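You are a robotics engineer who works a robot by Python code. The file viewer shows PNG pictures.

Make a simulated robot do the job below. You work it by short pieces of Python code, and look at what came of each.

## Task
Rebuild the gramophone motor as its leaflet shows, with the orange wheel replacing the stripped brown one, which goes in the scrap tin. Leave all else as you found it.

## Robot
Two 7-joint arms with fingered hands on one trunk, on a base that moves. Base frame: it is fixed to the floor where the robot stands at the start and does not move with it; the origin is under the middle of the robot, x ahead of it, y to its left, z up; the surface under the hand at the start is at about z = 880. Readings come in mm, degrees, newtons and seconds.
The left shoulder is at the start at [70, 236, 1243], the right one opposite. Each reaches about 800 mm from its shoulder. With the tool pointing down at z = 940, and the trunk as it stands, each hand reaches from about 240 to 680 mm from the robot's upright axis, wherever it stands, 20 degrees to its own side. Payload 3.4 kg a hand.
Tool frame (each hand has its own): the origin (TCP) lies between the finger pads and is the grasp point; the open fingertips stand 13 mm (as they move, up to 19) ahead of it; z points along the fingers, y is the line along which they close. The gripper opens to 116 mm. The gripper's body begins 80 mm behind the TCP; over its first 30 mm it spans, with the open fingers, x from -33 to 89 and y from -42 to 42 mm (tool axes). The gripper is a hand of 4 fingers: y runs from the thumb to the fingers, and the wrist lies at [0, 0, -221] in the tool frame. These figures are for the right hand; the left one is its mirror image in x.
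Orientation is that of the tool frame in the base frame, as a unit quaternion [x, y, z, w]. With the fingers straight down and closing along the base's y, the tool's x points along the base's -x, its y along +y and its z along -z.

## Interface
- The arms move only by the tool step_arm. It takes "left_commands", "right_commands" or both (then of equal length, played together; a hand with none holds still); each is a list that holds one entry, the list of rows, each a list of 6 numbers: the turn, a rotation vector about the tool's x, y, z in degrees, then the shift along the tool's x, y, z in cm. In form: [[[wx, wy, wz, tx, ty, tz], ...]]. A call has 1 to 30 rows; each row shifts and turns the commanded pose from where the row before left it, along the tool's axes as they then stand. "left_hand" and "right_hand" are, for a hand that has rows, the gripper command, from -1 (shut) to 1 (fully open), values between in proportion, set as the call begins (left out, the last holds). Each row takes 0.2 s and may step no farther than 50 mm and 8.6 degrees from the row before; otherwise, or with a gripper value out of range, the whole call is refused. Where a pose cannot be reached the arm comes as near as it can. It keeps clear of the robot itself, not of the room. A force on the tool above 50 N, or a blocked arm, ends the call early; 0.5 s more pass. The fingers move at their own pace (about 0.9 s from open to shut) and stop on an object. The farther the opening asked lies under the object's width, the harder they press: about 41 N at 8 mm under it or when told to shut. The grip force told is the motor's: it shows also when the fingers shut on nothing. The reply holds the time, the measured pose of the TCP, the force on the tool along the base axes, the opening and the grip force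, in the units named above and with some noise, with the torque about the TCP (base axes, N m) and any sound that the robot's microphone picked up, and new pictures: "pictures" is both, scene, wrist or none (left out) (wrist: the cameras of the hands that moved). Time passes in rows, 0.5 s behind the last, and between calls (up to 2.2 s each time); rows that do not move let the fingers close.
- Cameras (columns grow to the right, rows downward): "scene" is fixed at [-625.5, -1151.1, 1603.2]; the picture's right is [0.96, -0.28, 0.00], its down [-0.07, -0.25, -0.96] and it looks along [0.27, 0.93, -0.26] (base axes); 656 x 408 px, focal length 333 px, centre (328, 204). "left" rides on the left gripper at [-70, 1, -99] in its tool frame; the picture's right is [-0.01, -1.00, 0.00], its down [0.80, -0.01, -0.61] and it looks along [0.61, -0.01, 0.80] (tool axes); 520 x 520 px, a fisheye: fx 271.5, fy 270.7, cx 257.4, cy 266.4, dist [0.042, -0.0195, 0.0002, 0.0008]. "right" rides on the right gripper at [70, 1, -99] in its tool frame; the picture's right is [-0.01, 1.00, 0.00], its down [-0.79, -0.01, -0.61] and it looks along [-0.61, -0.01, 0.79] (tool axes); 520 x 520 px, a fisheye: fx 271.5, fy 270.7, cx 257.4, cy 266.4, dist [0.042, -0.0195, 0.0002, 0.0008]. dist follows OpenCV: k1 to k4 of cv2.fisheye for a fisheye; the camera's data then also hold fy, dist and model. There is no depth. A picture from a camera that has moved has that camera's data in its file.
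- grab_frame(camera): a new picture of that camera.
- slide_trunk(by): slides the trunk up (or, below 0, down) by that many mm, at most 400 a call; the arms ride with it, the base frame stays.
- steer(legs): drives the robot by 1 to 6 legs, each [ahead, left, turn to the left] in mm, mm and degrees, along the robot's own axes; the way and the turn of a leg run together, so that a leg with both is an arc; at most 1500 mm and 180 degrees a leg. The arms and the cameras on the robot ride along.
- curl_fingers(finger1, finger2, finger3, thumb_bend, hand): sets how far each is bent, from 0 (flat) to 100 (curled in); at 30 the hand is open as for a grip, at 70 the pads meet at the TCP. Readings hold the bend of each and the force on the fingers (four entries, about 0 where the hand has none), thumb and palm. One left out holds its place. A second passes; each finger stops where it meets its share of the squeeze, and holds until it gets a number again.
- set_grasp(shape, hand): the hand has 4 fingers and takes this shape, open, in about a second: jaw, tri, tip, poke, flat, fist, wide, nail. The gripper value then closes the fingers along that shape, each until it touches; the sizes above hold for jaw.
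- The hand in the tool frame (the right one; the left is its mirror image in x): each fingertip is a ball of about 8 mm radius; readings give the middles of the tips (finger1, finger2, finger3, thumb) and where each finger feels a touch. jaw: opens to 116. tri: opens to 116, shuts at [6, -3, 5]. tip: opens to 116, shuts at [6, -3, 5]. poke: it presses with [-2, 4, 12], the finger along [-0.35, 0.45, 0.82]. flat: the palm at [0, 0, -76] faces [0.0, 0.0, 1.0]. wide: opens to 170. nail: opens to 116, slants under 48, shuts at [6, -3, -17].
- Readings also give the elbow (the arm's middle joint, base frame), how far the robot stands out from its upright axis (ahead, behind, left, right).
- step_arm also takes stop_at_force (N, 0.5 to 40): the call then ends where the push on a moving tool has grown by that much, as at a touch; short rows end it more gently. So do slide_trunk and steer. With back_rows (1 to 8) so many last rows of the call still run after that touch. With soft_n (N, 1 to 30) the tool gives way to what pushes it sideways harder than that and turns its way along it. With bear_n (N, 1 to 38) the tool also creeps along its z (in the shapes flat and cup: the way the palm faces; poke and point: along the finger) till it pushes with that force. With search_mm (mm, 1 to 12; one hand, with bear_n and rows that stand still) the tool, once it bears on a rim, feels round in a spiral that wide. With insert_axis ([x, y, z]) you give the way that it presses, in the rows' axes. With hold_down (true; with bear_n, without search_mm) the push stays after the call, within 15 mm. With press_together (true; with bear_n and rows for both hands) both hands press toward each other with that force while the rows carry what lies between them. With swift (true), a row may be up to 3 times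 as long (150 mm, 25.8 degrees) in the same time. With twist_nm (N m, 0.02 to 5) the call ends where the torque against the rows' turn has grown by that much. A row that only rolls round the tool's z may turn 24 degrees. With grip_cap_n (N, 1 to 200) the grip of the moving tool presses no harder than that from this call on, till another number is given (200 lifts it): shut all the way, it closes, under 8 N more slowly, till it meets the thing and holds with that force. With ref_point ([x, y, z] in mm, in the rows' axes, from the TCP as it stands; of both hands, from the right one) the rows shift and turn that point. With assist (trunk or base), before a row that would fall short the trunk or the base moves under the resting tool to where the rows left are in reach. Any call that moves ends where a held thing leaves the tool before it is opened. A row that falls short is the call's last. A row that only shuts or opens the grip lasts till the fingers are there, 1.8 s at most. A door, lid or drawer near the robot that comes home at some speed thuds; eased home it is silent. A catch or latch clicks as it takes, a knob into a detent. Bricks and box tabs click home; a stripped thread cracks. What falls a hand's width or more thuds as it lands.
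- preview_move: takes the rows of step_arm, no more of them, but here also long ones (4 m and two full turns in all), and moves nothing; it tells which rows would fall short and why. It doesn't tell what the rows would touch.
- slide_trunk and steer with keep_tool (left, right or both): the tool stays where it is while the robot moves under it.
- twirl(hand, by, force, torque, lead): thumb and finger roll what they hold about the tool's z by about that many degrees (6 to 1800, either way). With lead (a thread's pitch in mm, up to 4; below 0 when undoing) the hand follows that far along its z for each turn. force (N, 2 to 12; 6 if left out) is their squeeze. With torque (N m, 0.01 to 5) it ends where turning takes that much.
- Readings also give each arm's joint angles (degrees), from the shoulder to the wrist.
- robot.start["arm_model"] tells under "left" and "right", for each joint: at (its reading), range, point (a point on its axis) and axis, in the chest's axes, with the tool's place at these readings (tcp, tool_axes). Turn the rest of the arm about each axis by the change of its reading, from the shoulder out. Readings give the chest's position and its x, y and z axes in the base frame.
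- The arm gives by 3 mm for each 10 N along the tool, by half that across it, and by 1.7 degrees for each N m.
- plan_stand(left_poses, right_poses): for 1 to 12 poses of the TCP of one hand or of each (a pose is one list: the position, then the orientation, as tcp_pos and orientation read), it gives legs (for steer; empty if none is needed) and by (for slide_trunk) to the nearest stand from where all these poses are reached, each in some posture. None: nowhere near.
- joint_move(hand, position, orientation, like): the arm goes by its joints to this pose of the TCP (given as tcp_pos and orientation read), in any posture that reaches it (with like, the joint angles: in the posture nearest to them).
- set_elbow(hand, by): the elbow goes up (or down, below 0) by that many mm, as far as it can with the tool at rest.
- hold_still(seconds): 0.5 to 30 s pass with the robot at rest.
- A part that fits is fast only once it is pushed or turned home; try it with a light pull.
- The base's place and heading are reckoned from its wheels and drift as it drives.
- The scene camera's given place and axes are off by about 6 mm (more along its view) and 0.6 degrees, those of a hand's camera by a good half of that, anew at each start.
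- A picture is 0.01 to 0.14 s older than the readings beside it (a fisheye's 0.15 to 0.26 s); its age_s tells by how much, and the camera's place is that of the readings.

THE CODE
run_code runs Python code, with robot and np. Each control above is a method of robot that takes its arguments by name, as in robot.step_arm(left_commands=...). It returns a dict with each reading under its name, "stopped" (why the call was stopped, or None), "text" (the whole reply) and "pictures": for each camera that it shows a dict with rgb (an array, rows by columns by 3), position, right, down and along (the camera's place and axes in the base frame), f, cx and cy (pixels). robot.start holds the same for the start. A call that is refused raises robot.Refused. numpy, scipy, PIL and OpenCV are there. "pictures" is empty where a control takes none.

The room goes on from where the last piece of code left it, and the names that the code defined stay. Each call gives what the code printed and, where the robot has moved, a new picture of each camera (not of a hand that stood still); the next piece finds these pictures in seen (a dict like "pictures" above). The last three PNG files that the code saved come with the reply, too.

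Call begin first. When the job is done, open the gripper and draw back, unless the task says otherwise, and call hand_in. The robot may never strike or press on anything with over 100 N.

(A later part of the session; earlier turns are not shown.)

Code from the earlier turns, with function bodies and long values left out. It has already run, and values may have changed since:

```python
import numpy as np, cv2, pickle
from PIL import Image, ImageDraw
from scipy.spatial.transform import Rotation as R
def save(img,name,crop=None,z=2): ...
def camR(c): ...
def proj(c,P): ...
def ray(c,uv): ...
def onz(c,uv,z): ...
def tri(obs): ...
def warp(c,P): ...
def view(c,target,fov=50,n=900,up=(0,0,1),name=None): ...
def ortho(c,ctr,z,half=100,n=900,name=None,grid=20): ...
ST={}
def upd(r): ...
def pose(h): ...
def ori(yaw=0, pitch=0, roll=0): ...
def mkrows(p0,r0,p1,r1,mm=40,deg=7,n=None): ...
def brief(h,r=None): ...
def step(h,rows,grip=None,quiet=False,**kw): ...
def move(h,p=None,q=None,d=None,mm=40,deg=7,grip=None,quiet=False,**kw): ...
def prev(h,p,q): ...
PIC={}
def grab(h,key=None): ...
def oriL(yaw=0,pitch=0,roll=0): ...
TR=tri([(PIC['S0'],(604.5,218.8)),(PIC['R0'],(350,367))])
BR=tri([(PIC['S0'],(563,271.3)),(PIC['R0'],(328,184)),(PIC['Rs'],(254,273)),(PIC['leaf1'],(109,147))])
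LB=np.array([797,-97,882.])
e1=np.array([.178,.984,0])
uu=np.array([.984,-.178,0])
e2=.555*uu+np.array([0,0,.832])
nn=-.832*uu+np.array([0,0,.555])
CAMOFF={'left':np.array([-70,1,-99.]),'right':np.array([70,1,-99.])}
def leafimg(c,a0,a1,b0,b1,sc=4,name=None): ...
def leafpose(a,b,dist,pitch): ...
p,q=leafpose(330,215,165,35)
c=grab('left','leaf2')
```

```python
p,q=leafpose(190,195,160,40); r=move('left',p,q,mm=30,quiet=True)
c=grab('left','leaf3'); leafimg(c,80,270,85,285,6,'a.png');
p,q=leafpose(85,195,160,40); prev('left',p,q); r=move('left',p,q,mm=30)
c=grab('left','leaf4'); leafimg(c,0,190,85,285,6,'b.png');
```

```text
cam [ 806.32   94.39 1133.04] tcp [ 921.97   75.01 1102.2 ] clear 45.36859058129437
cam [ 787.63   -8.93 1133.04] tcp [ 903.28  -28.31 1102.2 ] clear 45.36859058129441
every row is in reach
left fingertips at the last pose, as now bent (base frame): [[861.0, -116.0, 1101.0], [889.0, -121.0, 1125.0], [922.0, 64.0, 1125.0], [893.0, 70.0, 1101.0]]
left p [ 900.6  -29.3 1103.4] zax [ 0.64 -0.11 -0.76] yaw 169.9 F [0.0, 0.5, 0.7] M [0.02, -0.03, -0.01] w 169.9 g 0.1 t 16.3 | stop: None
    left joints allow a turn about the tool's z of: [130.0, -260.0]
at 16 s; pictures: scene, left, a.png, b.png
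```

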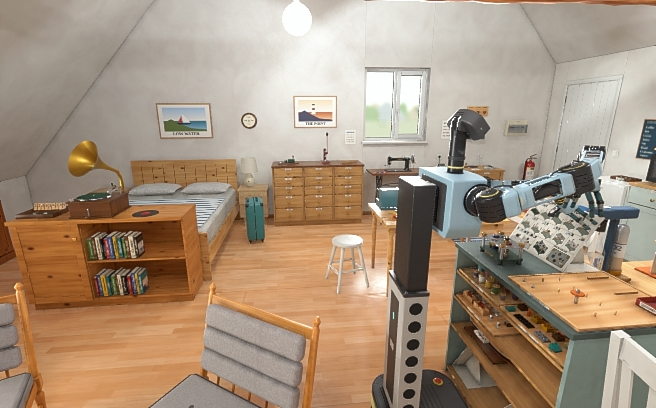

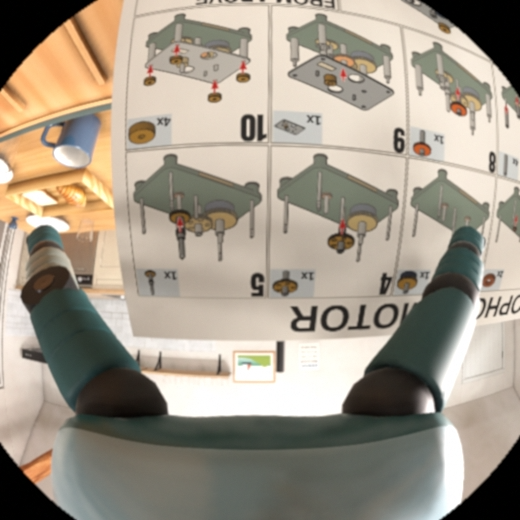

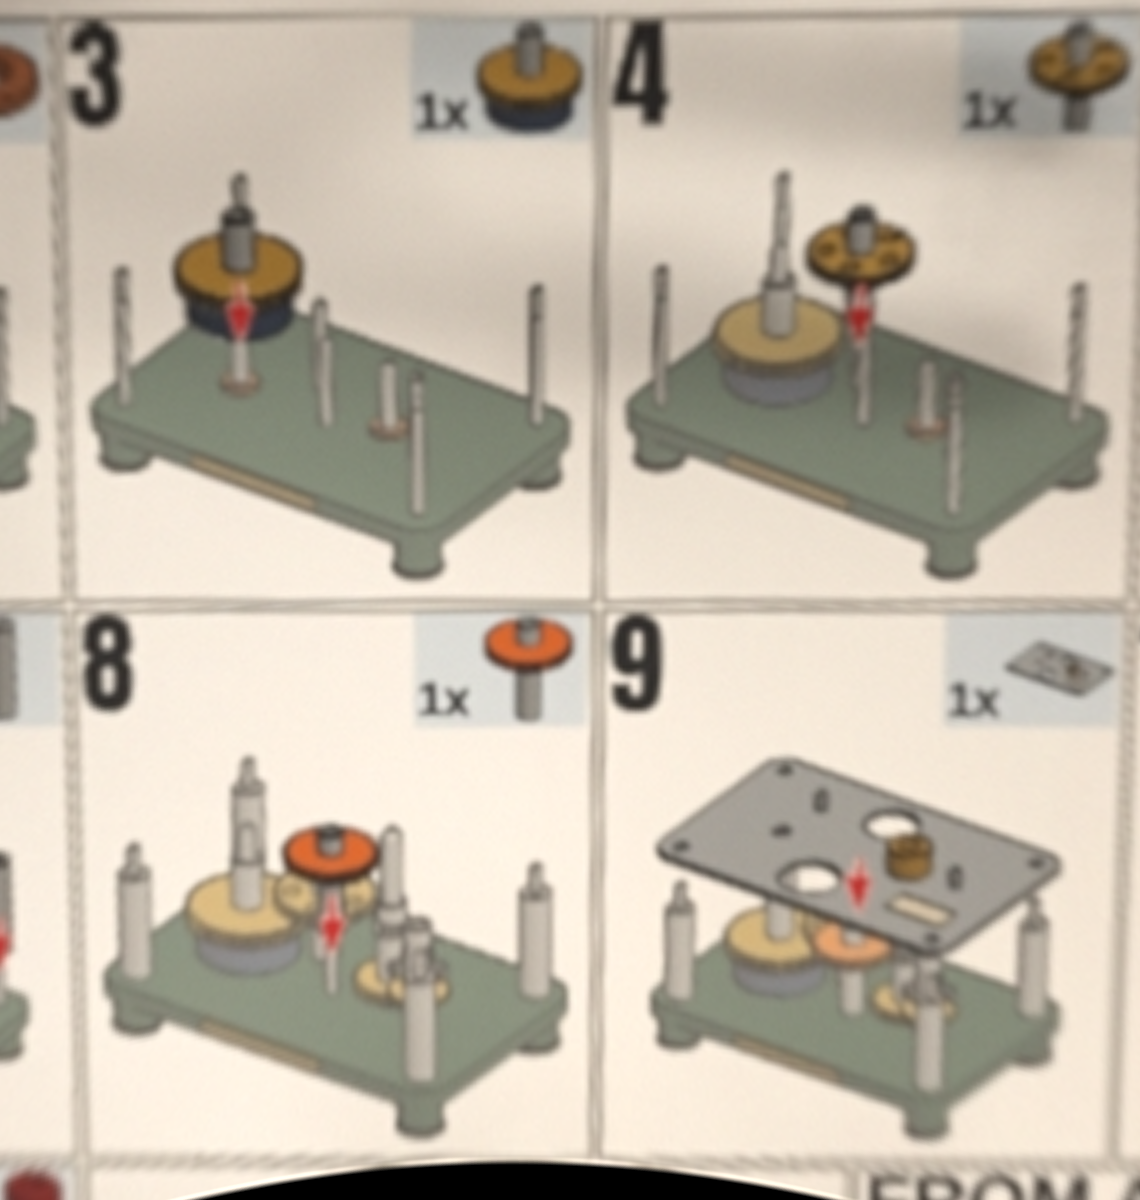

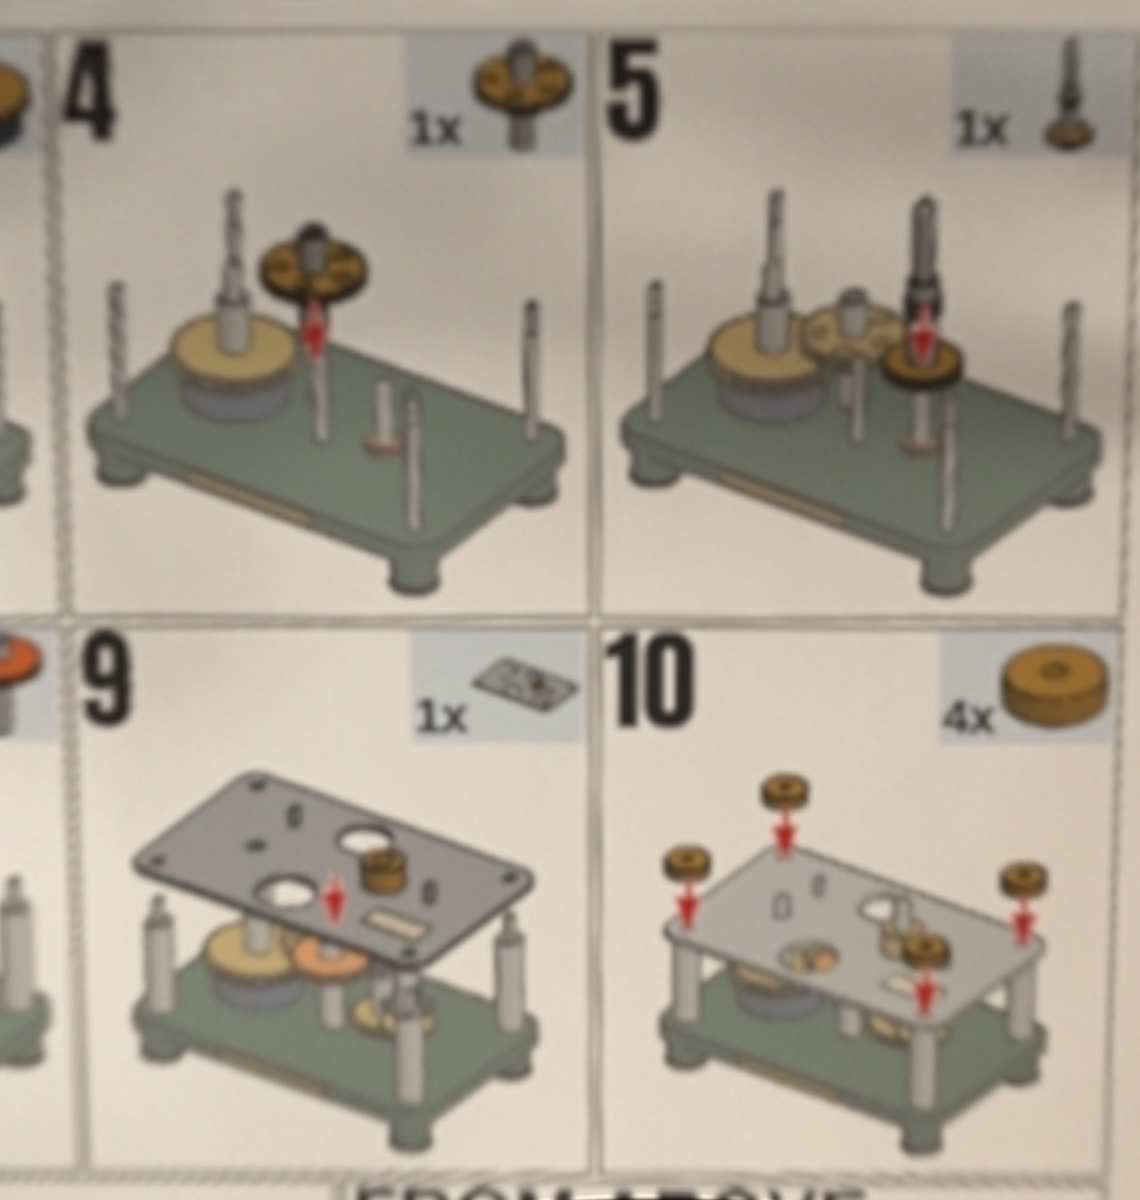

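```python
p,q=leafpose(90,105,165,28); r=move('left',p,q,mm=25,quiet=True)
c=grab('left','leaf5'); leafimg(c,0,250,-5,110,5,'a.png');
p,q=leafpose(220,108,165,28); r=move('left',p,q,mm=25,quiet=True)
c=grab('left','leaf6'); leafimg(c,130,270,-5,110,8,'b.png');
p,q=leafpose(335,108,165,28); r=move('left',p,q,mm=25)
c=grab('left','leaf7'); leafimg(c,250,430,-5,110,7,'c.png');
```

```text
cam [ 735.28    5.62 1060.93] tcp [ 842.09  -12.2  1006.39] clear 44.67752197324877
cam [ 760.06  133.25 1063.43] tcp [ 866.87  115.43 1008.88] clear 44.6776050900488
cam [ 780.53  246.41 1063.43] tcp [ 887.34  228.59 1008.88] clear 44.677605090048786
left p [ 888.9  228.3 1008.3] zax [ 0.47 -0.08 -0.88] yaw 169.9 F [0.7, -0.5, 0.1] M [0.01, 0.02, 0.03] w 169.9 g 0.1 t 21.9 | stop: None
    left joints allow a turn about the tool's z of: [90.0, -300.0]
at 22 s; pictures: scene, left, a.png, b.png, c.png
```

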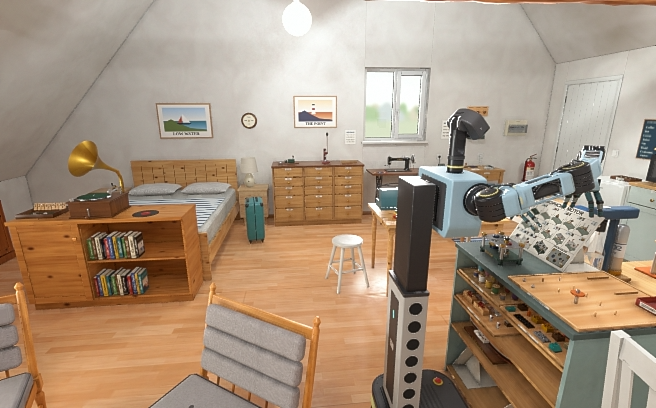

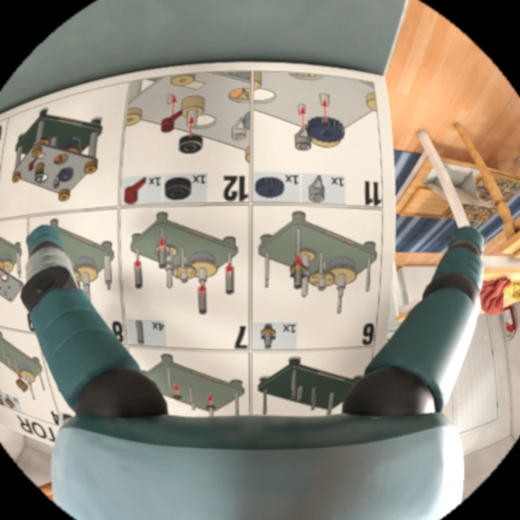

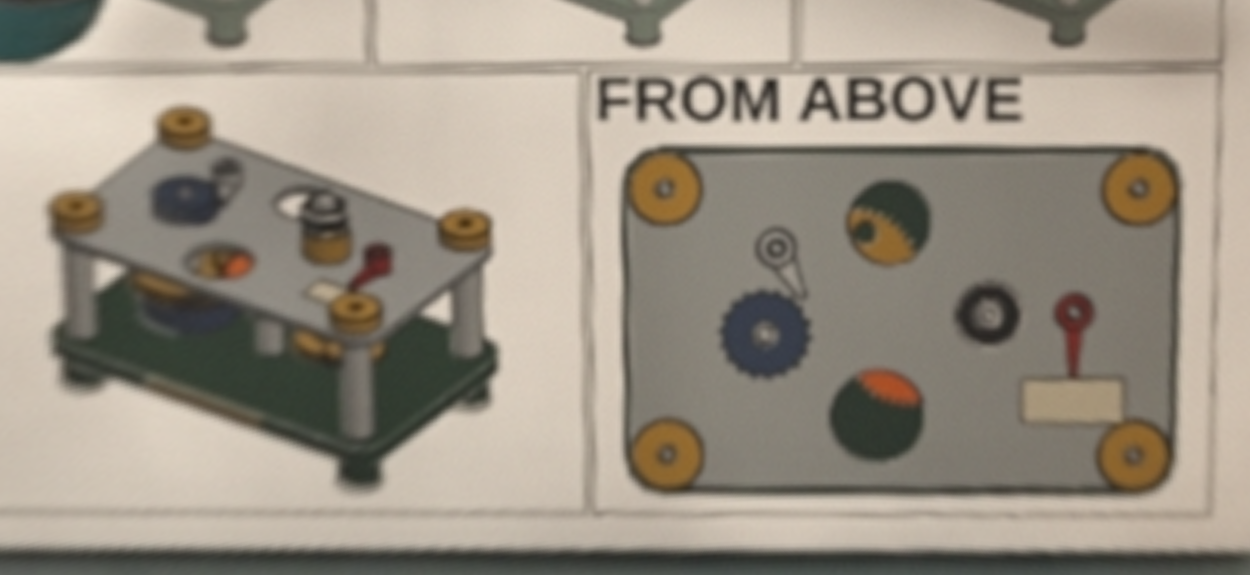

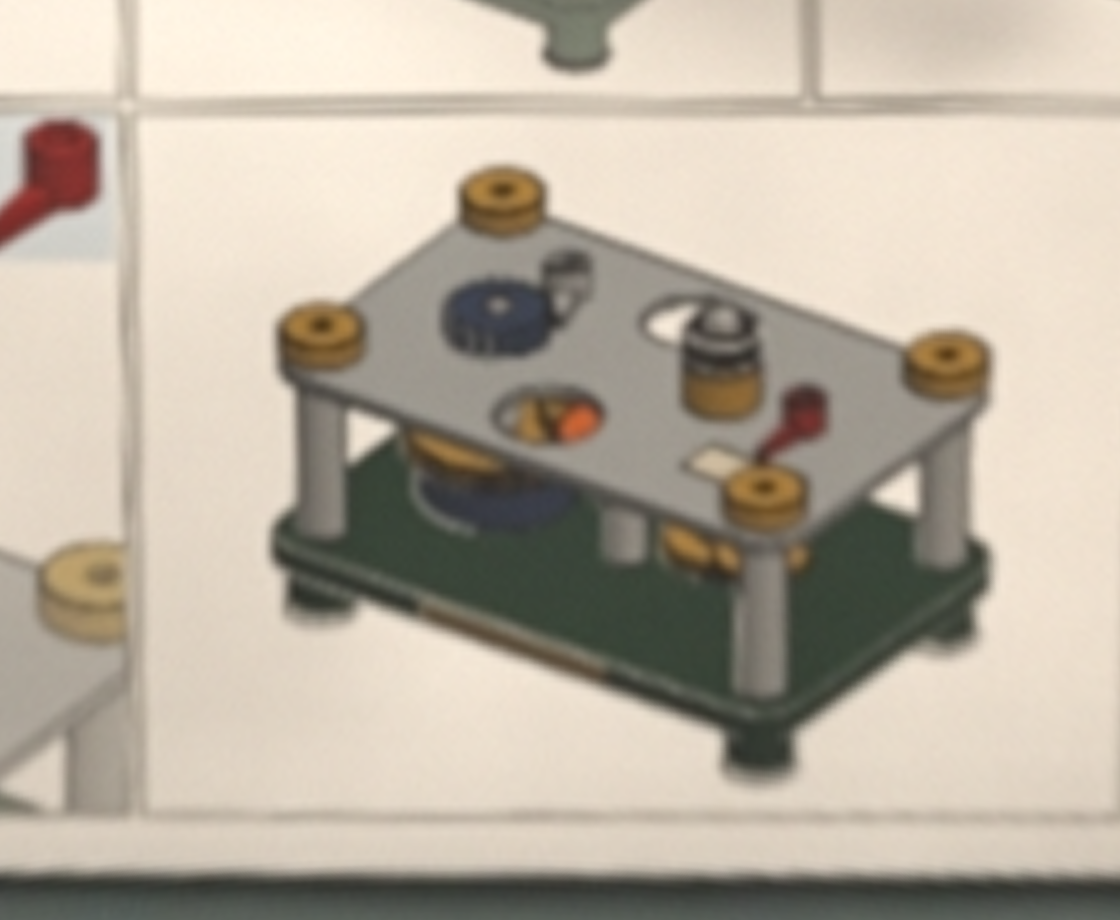

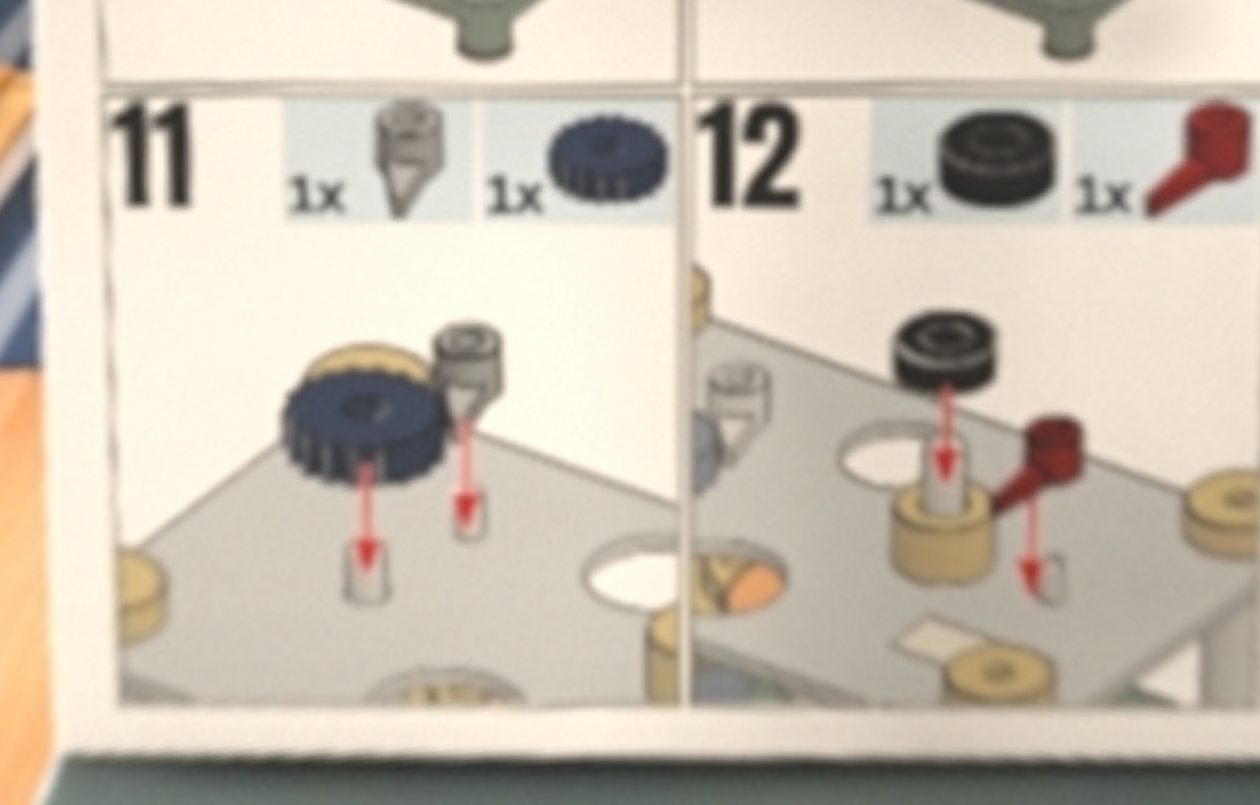

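```python
r=move('left',[800,200,1130],oriL(-10,20),mm=25,quiet=True)
r=move('left',[590,145,1090],oriL(-10,15),mm=35)
c=grab('left','m1'); view(c,(648,136,945),70,1100,name='a.png')
prev('right',[610,-170,1010],ori(-10,5))
r=move('right',[610,-170,1010],ori(-10,5),mm=35)
c=grab('right','b1'); view(c,(600,-170,890),90,1100,up=(1,-.18,0),name='b.png');
```

```text
left p [ 591.6  143.9 1090.3] zax [ 0.25 -0.04 -0.97] yaw 170.1 F [0.4, -0.2, -1.4] M [0.0, 0.01, -0.02] w 169.9 g 0.1 t 25.8 | stop: None
    left joints allow a turn about the tool's z of: [140.0, -200.0]
every row is in reach
right fingertips at the last pose, as now bent (base frame): [[602.0, -103.0, 1003.0], [639.0, -110.0, 1007.0], [616.0, -240.0, 1007.0], [579.0, -233.0, 1004.0]]
right p [ 607.9 -172.2 1009.7] zax [ 0.09 -0.01 -1.  ] yaw -9.9 F [0.3, 0.6, -0.1] M [-0.02, 0.0, 0.0] w 116.2 g 0.0 t 28.5 | stop: None
    right joints allow a turn about the tool's z of: [10.0, -330.0]
at 29 s; pictures: scene, right, left, a.png, b.png
```

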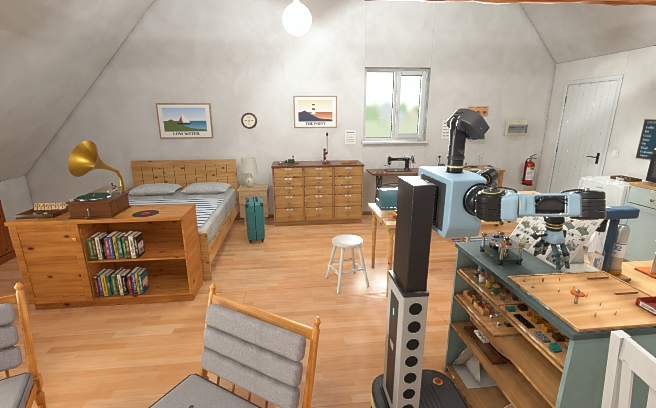

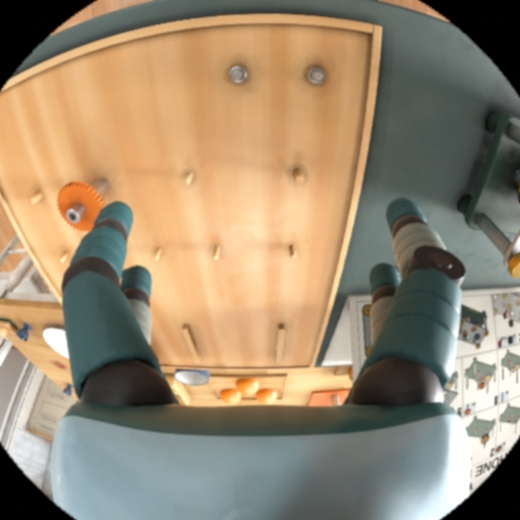

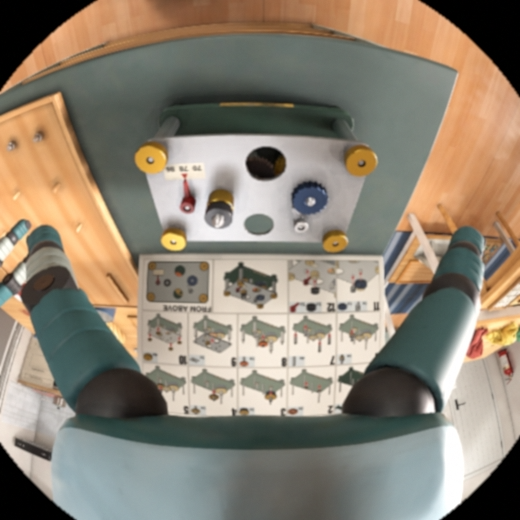

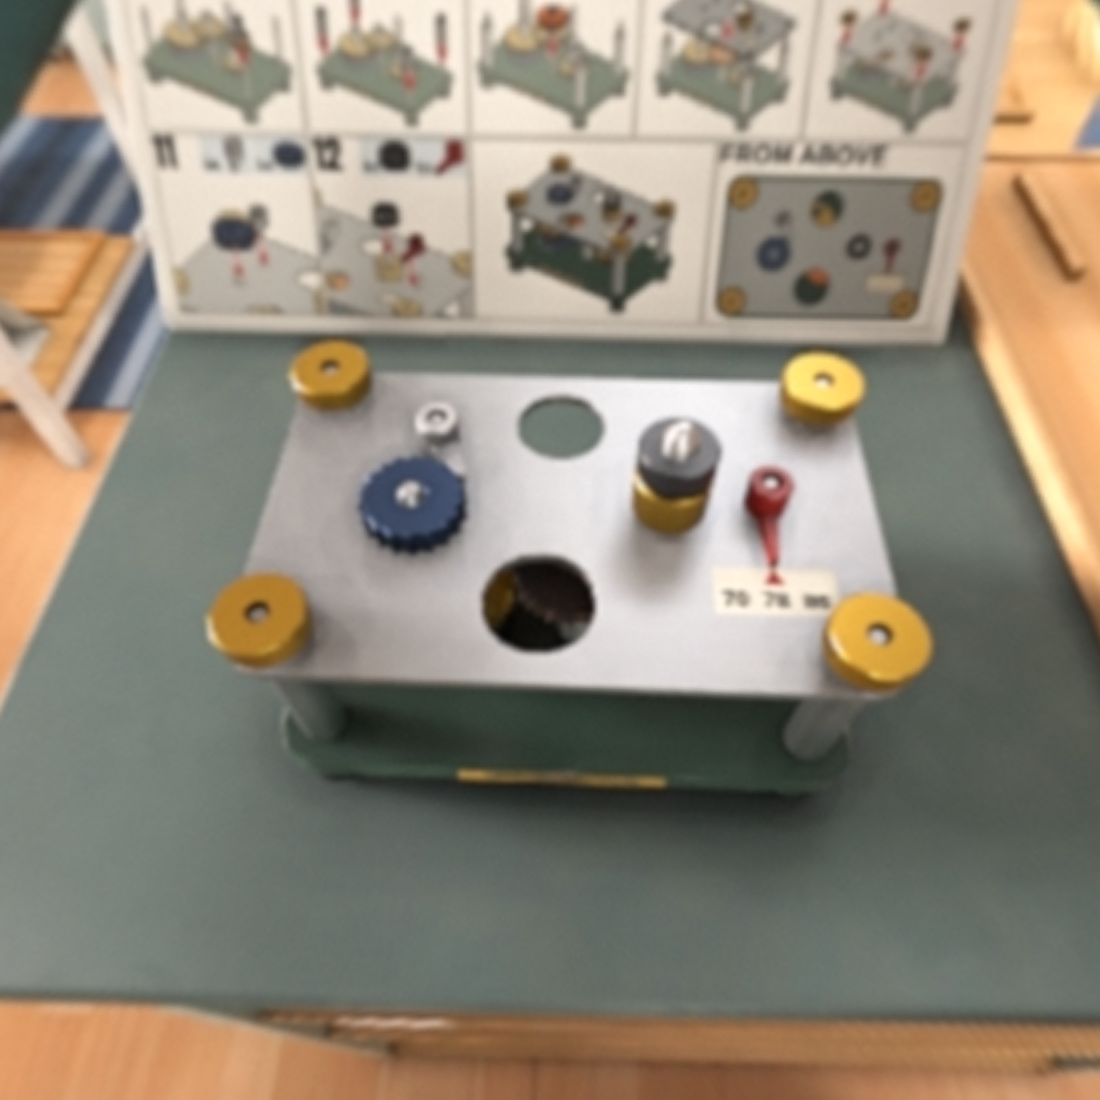

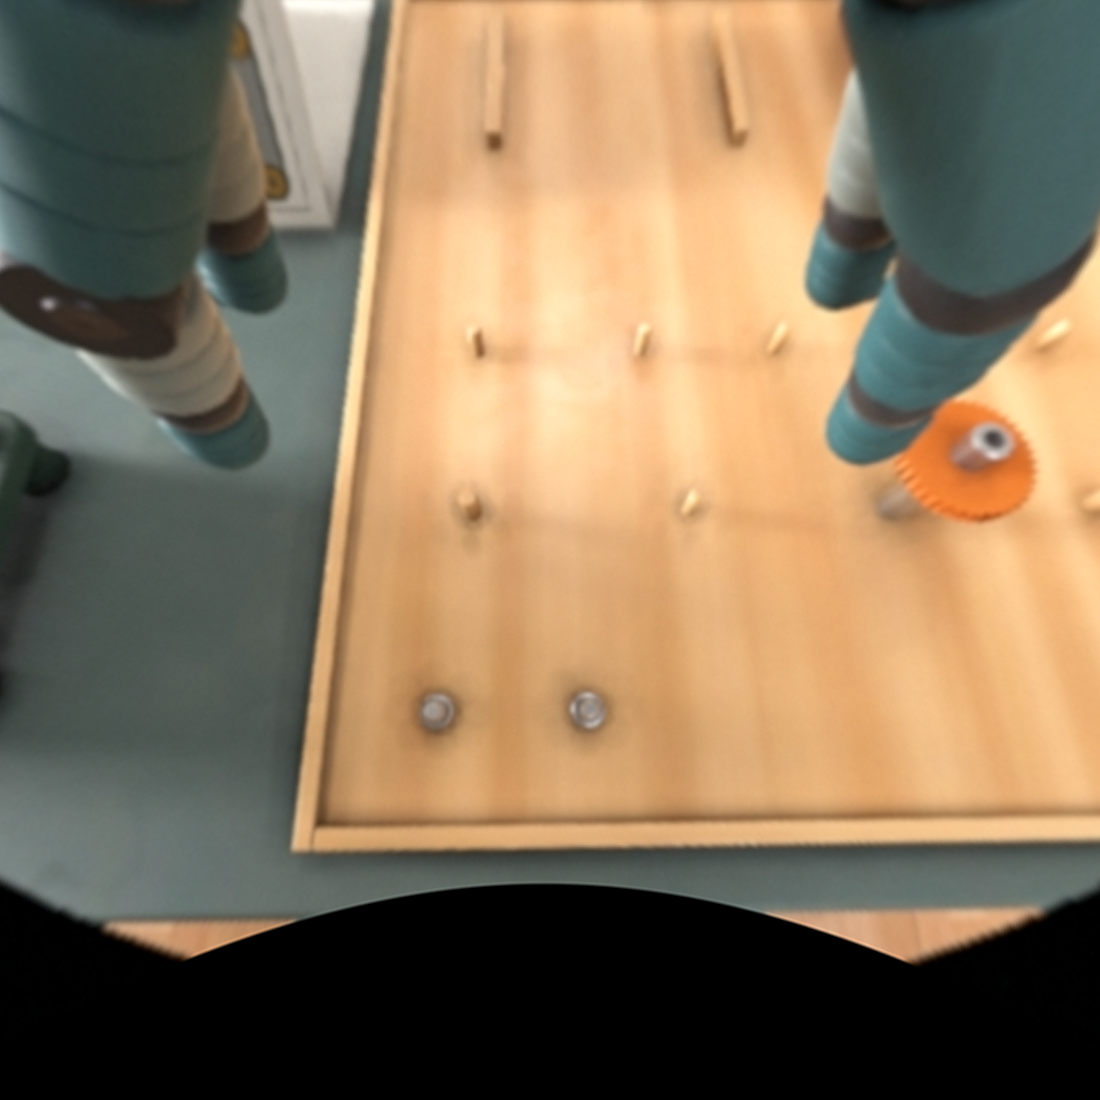

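```python
import time
r=move('right',[600,-250,1090],ori(-10,0),mm=35,quiet=True)
r=move('left',[590,220,1100],oriL(-10,0),mm=35,quiet=True)
r=upd(robot.steer(legs=[[35,185,0]])); brief('left',r); brief('right'); print(ST['robot x, y, heading'],ST['right_joint angles'],ST['left_joint angles'],ST['right_elbow'],ST['left_elbow'])
for nm,p in dict(FL=[711,206,985],NL=[616,229,985],NR=[586,63,985],pegR=[660,-415,900],pegN=[545,-116,900]).items():
    print(nm); prev('right',p,ori(-10,0))
```

```text
left p [ 656.2  397.5 1102.3] zax [ 0.  0. -1.] yaw 169.4 F [0.0, -0.1, -0.7] M [0.01, -0.01, 0.01] w 169.9 g 0.0 t 33.0 | stop: None
right p [ 662.9  -75.6 1091.6] zax [ 0. -0. -1.] yaw -10.3 F [-0.4, 0.7, 0.4] M [-0.01, 0.0, 0.01] w 116.2 g 0.2 t 33.0 | stop: None
[210.6, 155.4, -10.2] [105.6, 39.5, -106.9, 99.5, -79.5, 81.3, 148.0] [61.4, 76.9, -54.5, 121.9, 88.7, -99.4, -47.8] [434.9, -276.5, 1353.7] [451.6, 622.1, 1270.2]
FL
every row is in reach
right fingertips at the last pose, as now bent (base frame): [[705.0, 277.0, 978.0], [743.0, 271.0, 978.0], [719.0, 141.0, 979.0], [682.0, 147.0, 979.0]]
NL
every row is in reach
right fingertips at the last pose, as now bent (base frame): [[610.0, 301.0, 979.0], [648.0, 294.0, 979.0], [624.0, 164.0, 979.0], [587.0, 171.0, 979.0]]
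NR
every row is in reach
right fingertips at the last pose, as now bent (base frame): [[580.0, 135.0, 979.0], [617.0, 128.0, 979.0], [594.0, -2.0, 979.0], [557.0, 5.0, 979.0]]
pegR
every row is in reach
right fingertips at the last pose, as now bent (base frame): [[653.0, -344.0, 895.0], [690.0, -350.0, 895.0], [667.0, -480.0, 895.0], [630.0, -474.0, 895.0]]
pegN
every row is in reach
right fingertips at the last pose, as now bent (base frame): [[538.0, -45.0, 895.0], [576.0, -51.0, 895.0], [552.0, -181.0, 895.0], [515.0, -174.0, 895.0]]
at 33 s; pictures: scene, right, left
```

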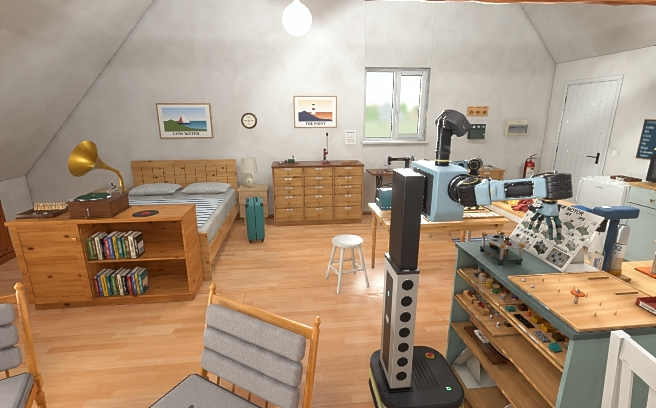

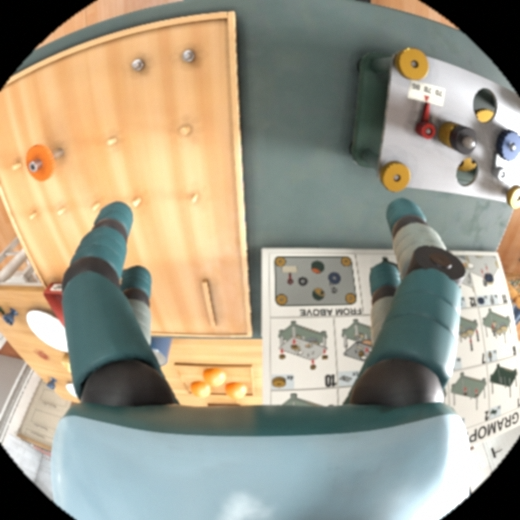

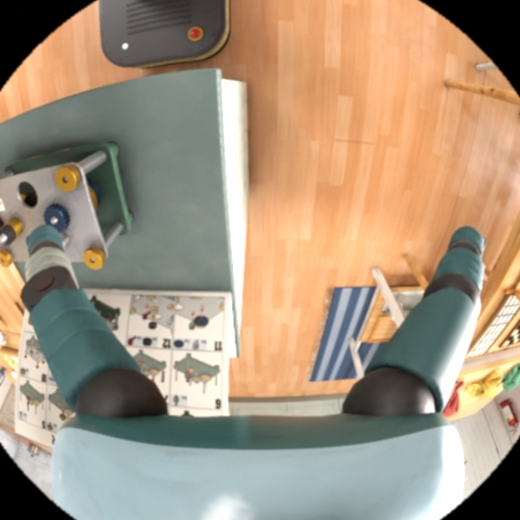

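```python
r=move('left',[600,520,1110],oriL(-10,0),mm=35,quiet=True)
r=upd(robot.set_grasp(shape='wide',hand='right'))
def snap(h,key,n=1):
    r=upd(robot.hold_still(seconds=0.5))
    cs=[robot.grab_frame(camera=h)['pictures'][h] for i in range(n)]
    c=dict(cs[0]); c['rgb']=np.mean([x['rgb'].astype(float) for x in cs],0).round().astype(np.uint8)
    for k in('position','right','down','along'): c[k]=np.mean([x[k] for x in cs],0)
    c['hand']=h; c['tcp']=pose(h); PIC[key]=c
    if n>1 and key.endswith('!'): print([ (x['position'],x['along']*1000) for x in cs])
    return c
MC=np.array([648,136,985.])
r=move('right',[670,130,1070],ori(-10,0),mm=35)
c=snap('right','ra0!',4); print(ST['right_tcp_pos'],ST['right_orientation'],ST['clock'])
for i,yaw in enumerate([35,80,125,170]):
    d=np.array([np.cos(np.radians(yaw)),np.sin(np.radians(yaw)),0])
    p=MC+15*d+[0,0,80]
    r=move('right',p,ori(yaw,0),mm=30,quiet=True); snap('right','ra%d'%(i+1),2)
brief('right',r)
ims=[ortho(PIC[k],MC,984,120,550,None,20) for k in['ra0!','ra1','ra2','ra4']]
Image.fromarray(np.vstack([np.hstack(ims[:2]),np.hstack(ims[2:])])).save('a.png')
```

```text
right p [ 669.2  132.8 1070.2] zax [-0.   -0.01 -1.  ] yaw -10.0 F [-0.3, 0.2, 0.6] M [0.0, 0.03, 0.0] w 169.9 g 0.0 t 37.2 | stop: None
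    right joints allow a turn about the tool's z of: [10.0, -330.0]
[(array([ 600.7,  146.2, 1169. ]), array([ 596.5, -113.9, -794.5])), (array([ 600.7,  146.2, 1169. ]), array([ 596.5, -113.9, -794.5])), (array([ 600.7,  146.2, 1169. ]), array([ 596.5, -113.9, -794.5])), (array([ 600.7,  146.2, 1169. ]), array([ 596.5, -113.9, -794.5]))]
[669.5, 133.0, 1070.1] [0.087, 0.996, -0.002, 0.0] 37.7
right p [ 633.3  140.1 1063.4] zax [ 0.  0. -1.] yaw 169.8 F [-0.1, 0.3, 0.1] M [0.0, 0.02, 0.0] w 169.9 g 0.2 t 47.3 | stop: None
    right joints allow a turn about the tool's z of: [180.0, -160.0]
at 47 s; pictures: scene, right, left, a.png
```

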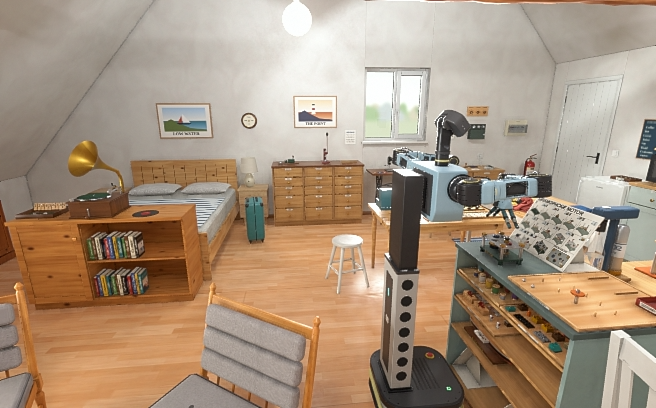

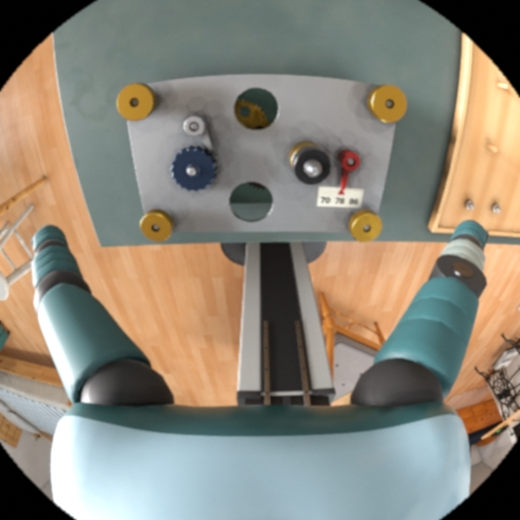

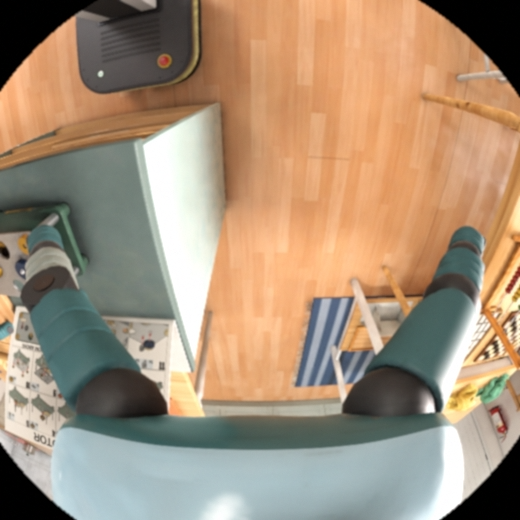

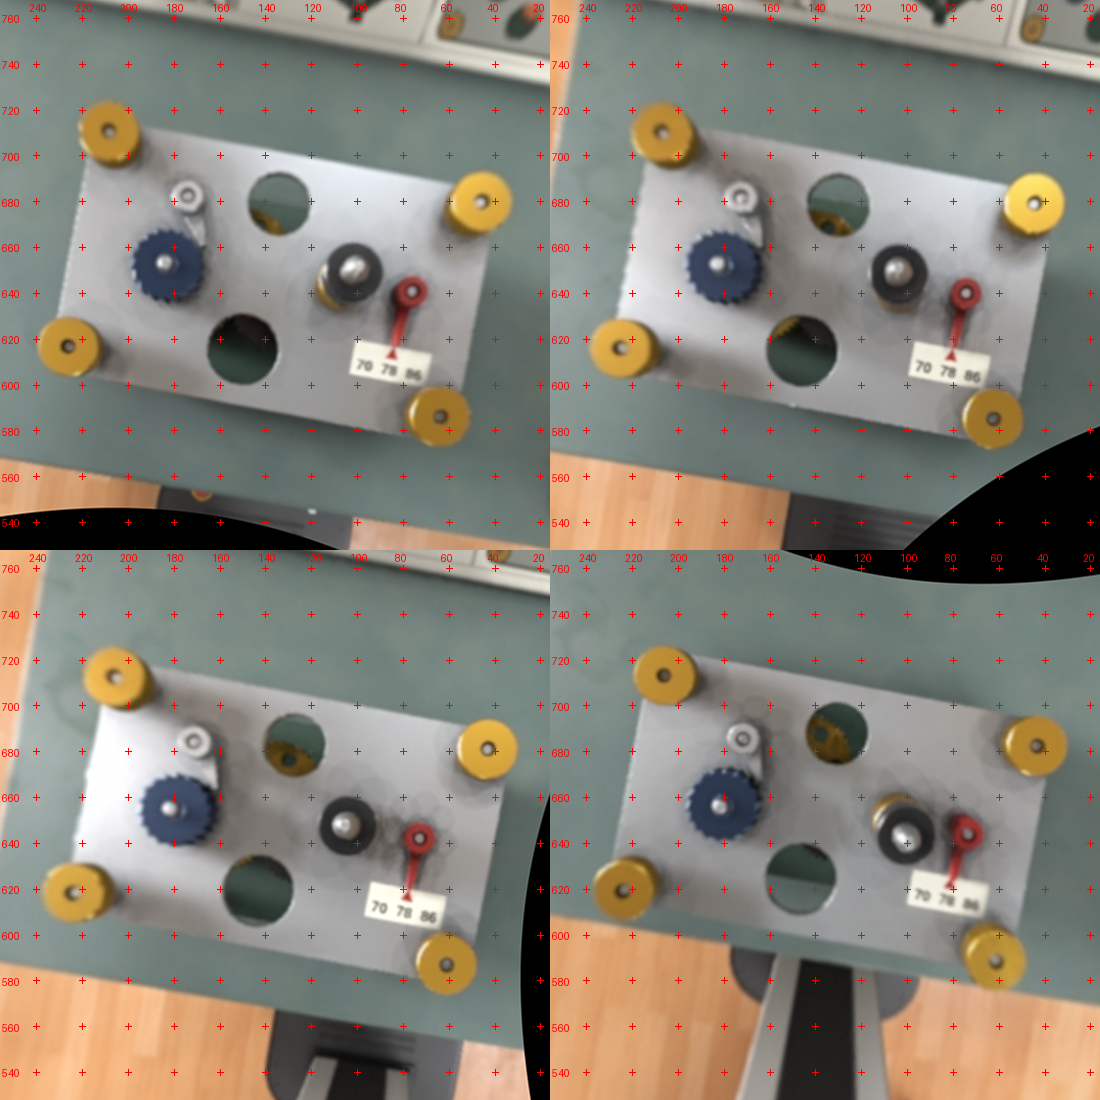

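```python
def lookpose(h,T,yaw,pitch,dist,roll=0,off=22):
    q=(ori if h=='right' else oriL)(yaw,pitch,roll)
    sx=-1 if h=='right' else 1
    d=q.apply([sx*np.sin(np.radians(off)),0,np.cos(np.radians(off))])
    C=np.array(T)-dist*d
    return C-q.apply(CAMOFF[h]),q
def ok(h,p,q):
    p0,r0=pose(h)
    t=robot.preview_move(**{h+'_commands':[mkrows(p0,r0,np.array(p,float),q,60,10)]})['text']
    if not t.startswith('every'): print(t.split('\n')[0][:200])
    return t.startswith('every')
n=5
for yaw,pitch,dist,roll in [(170,0,290,0),(170,-22,190,0),(170,15,210,0),(220,0,190,0),(125,0,170,0),(80,20,200,0),(80,-22,190,0),(35,15,200,0),(-10,20,210,0),(-10,-15,200,0),(-10,0,280,0)]:
    p,q=lookpose('right',MC,yaw,pitch,dist,roll)
    print(yaw,pitch,p)
    if p[2]>1030 and ok('right',p,q):
        r=move('right',p,q,mm=30,quiet=True); snap('right','ra%d'%n,2); n+=1
r=move('right',[620,-200,1090],ori(-10,0),mm=35)
```

```text
170 0 [ 686.22  130.28 1154.88]
170 -22 [ 620.78  141.82 1056.99]
170 15 [ 680.81  131.23 1075.2 ]
220 0 [ 648.26  137.52 1062.16]
125 0 [ 645.2   141.75 1043.62]
80 20 [ 643.05  102.16 1064.54]
80 -22 [ 653.82  163.22 1056.99]
35 15 [ 626.35  119.62 1067.22]
-10 20 [ 607.57  142.11 1071.97]
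-10 -15 [ 665.18  131.96 1069.77]
-10 0 [ 613.47  141.07 1145.61]
right p [ 615.8 -200.4 1089.3] zax [ 0.  0. -1.] yaw -9.9 F [-0.6, 0.5, 0.6] M [-0.03, 0.0, 0.02] w 169.9 g 0.0 t 79.9 | stop: None
    right joints allow a turn about the tool's z of: [40.0, -300.0]
at 80 s; pictures: scene, right
```

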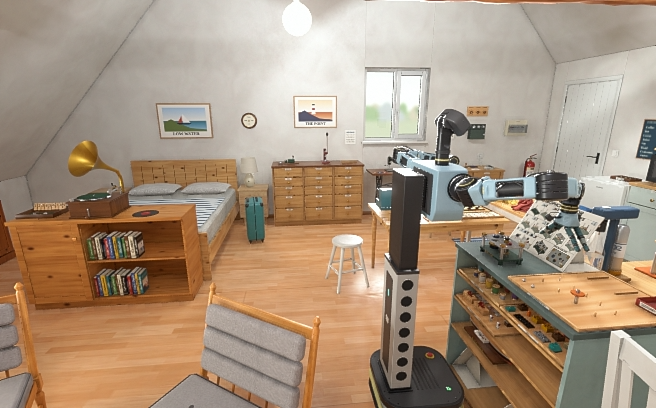

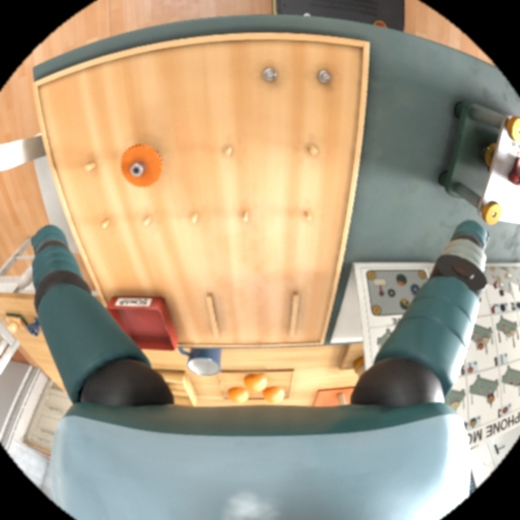

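```python
n=0
for yaw,pitch,dist,roll in [(-10,0,200,0),(-10,20,210,0),(-10,-15,200,0),(-10,0,270,0),(-55,0,190,0),(-100,0,190,0),(-100,25,200,0),(-100,-20,190,0),(-145,0,180,0),(-190,0,190,0),(-190,-20,190,0),(-190,0,270,0),(-100,0,200,0),(-10,0,200,0),(40,0,190,0),(80,0,190,0),(-10,0,220,0)]:
    p,q=lookpose('left',MC,yaw,pitch,dist,roll)
    if p[2]>1030 and ok('left',p,q):
        r=move('left',p,q,mm=30,quiet=True); snap('left','la%d'%n,2); n+=1
    else: print('skip',yaw,pitch,p)
brief('left',r); print(n)
```

```text
left hand would fall short: row 3, 4, 5 (row 3: joint 7 at its end (1 is at the shoulder); short by 1.0 mm and 4.0 degrees; another posture of the arm reaches the last pose; with assist the robot look
skip -190 0 [ 648.98  134.81 1062.16]
left hand would fall short: row 1, 2 (row 1: joint 7 at its end (1 is at the shoulder); short by 41.0 mm and 8.0 degrees; another posture of the arm reaches the last pose; with assist the robot looks 
skip -190 0 [ 678.5   129.61 1136.34]
left p [ 637.   139.5 1088.5] zax [ 0.  0. -1.] yaw 170.0 F [0.2, -0.1, -0.6] M [0.0, -0.03, -0.01] w 169.9 g 0.0 t 121.5 | stop: None
    left joints allow a turn about the tool's z of: [160.0, -180.0]
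15
at 121 s; pictures: scene, left
```

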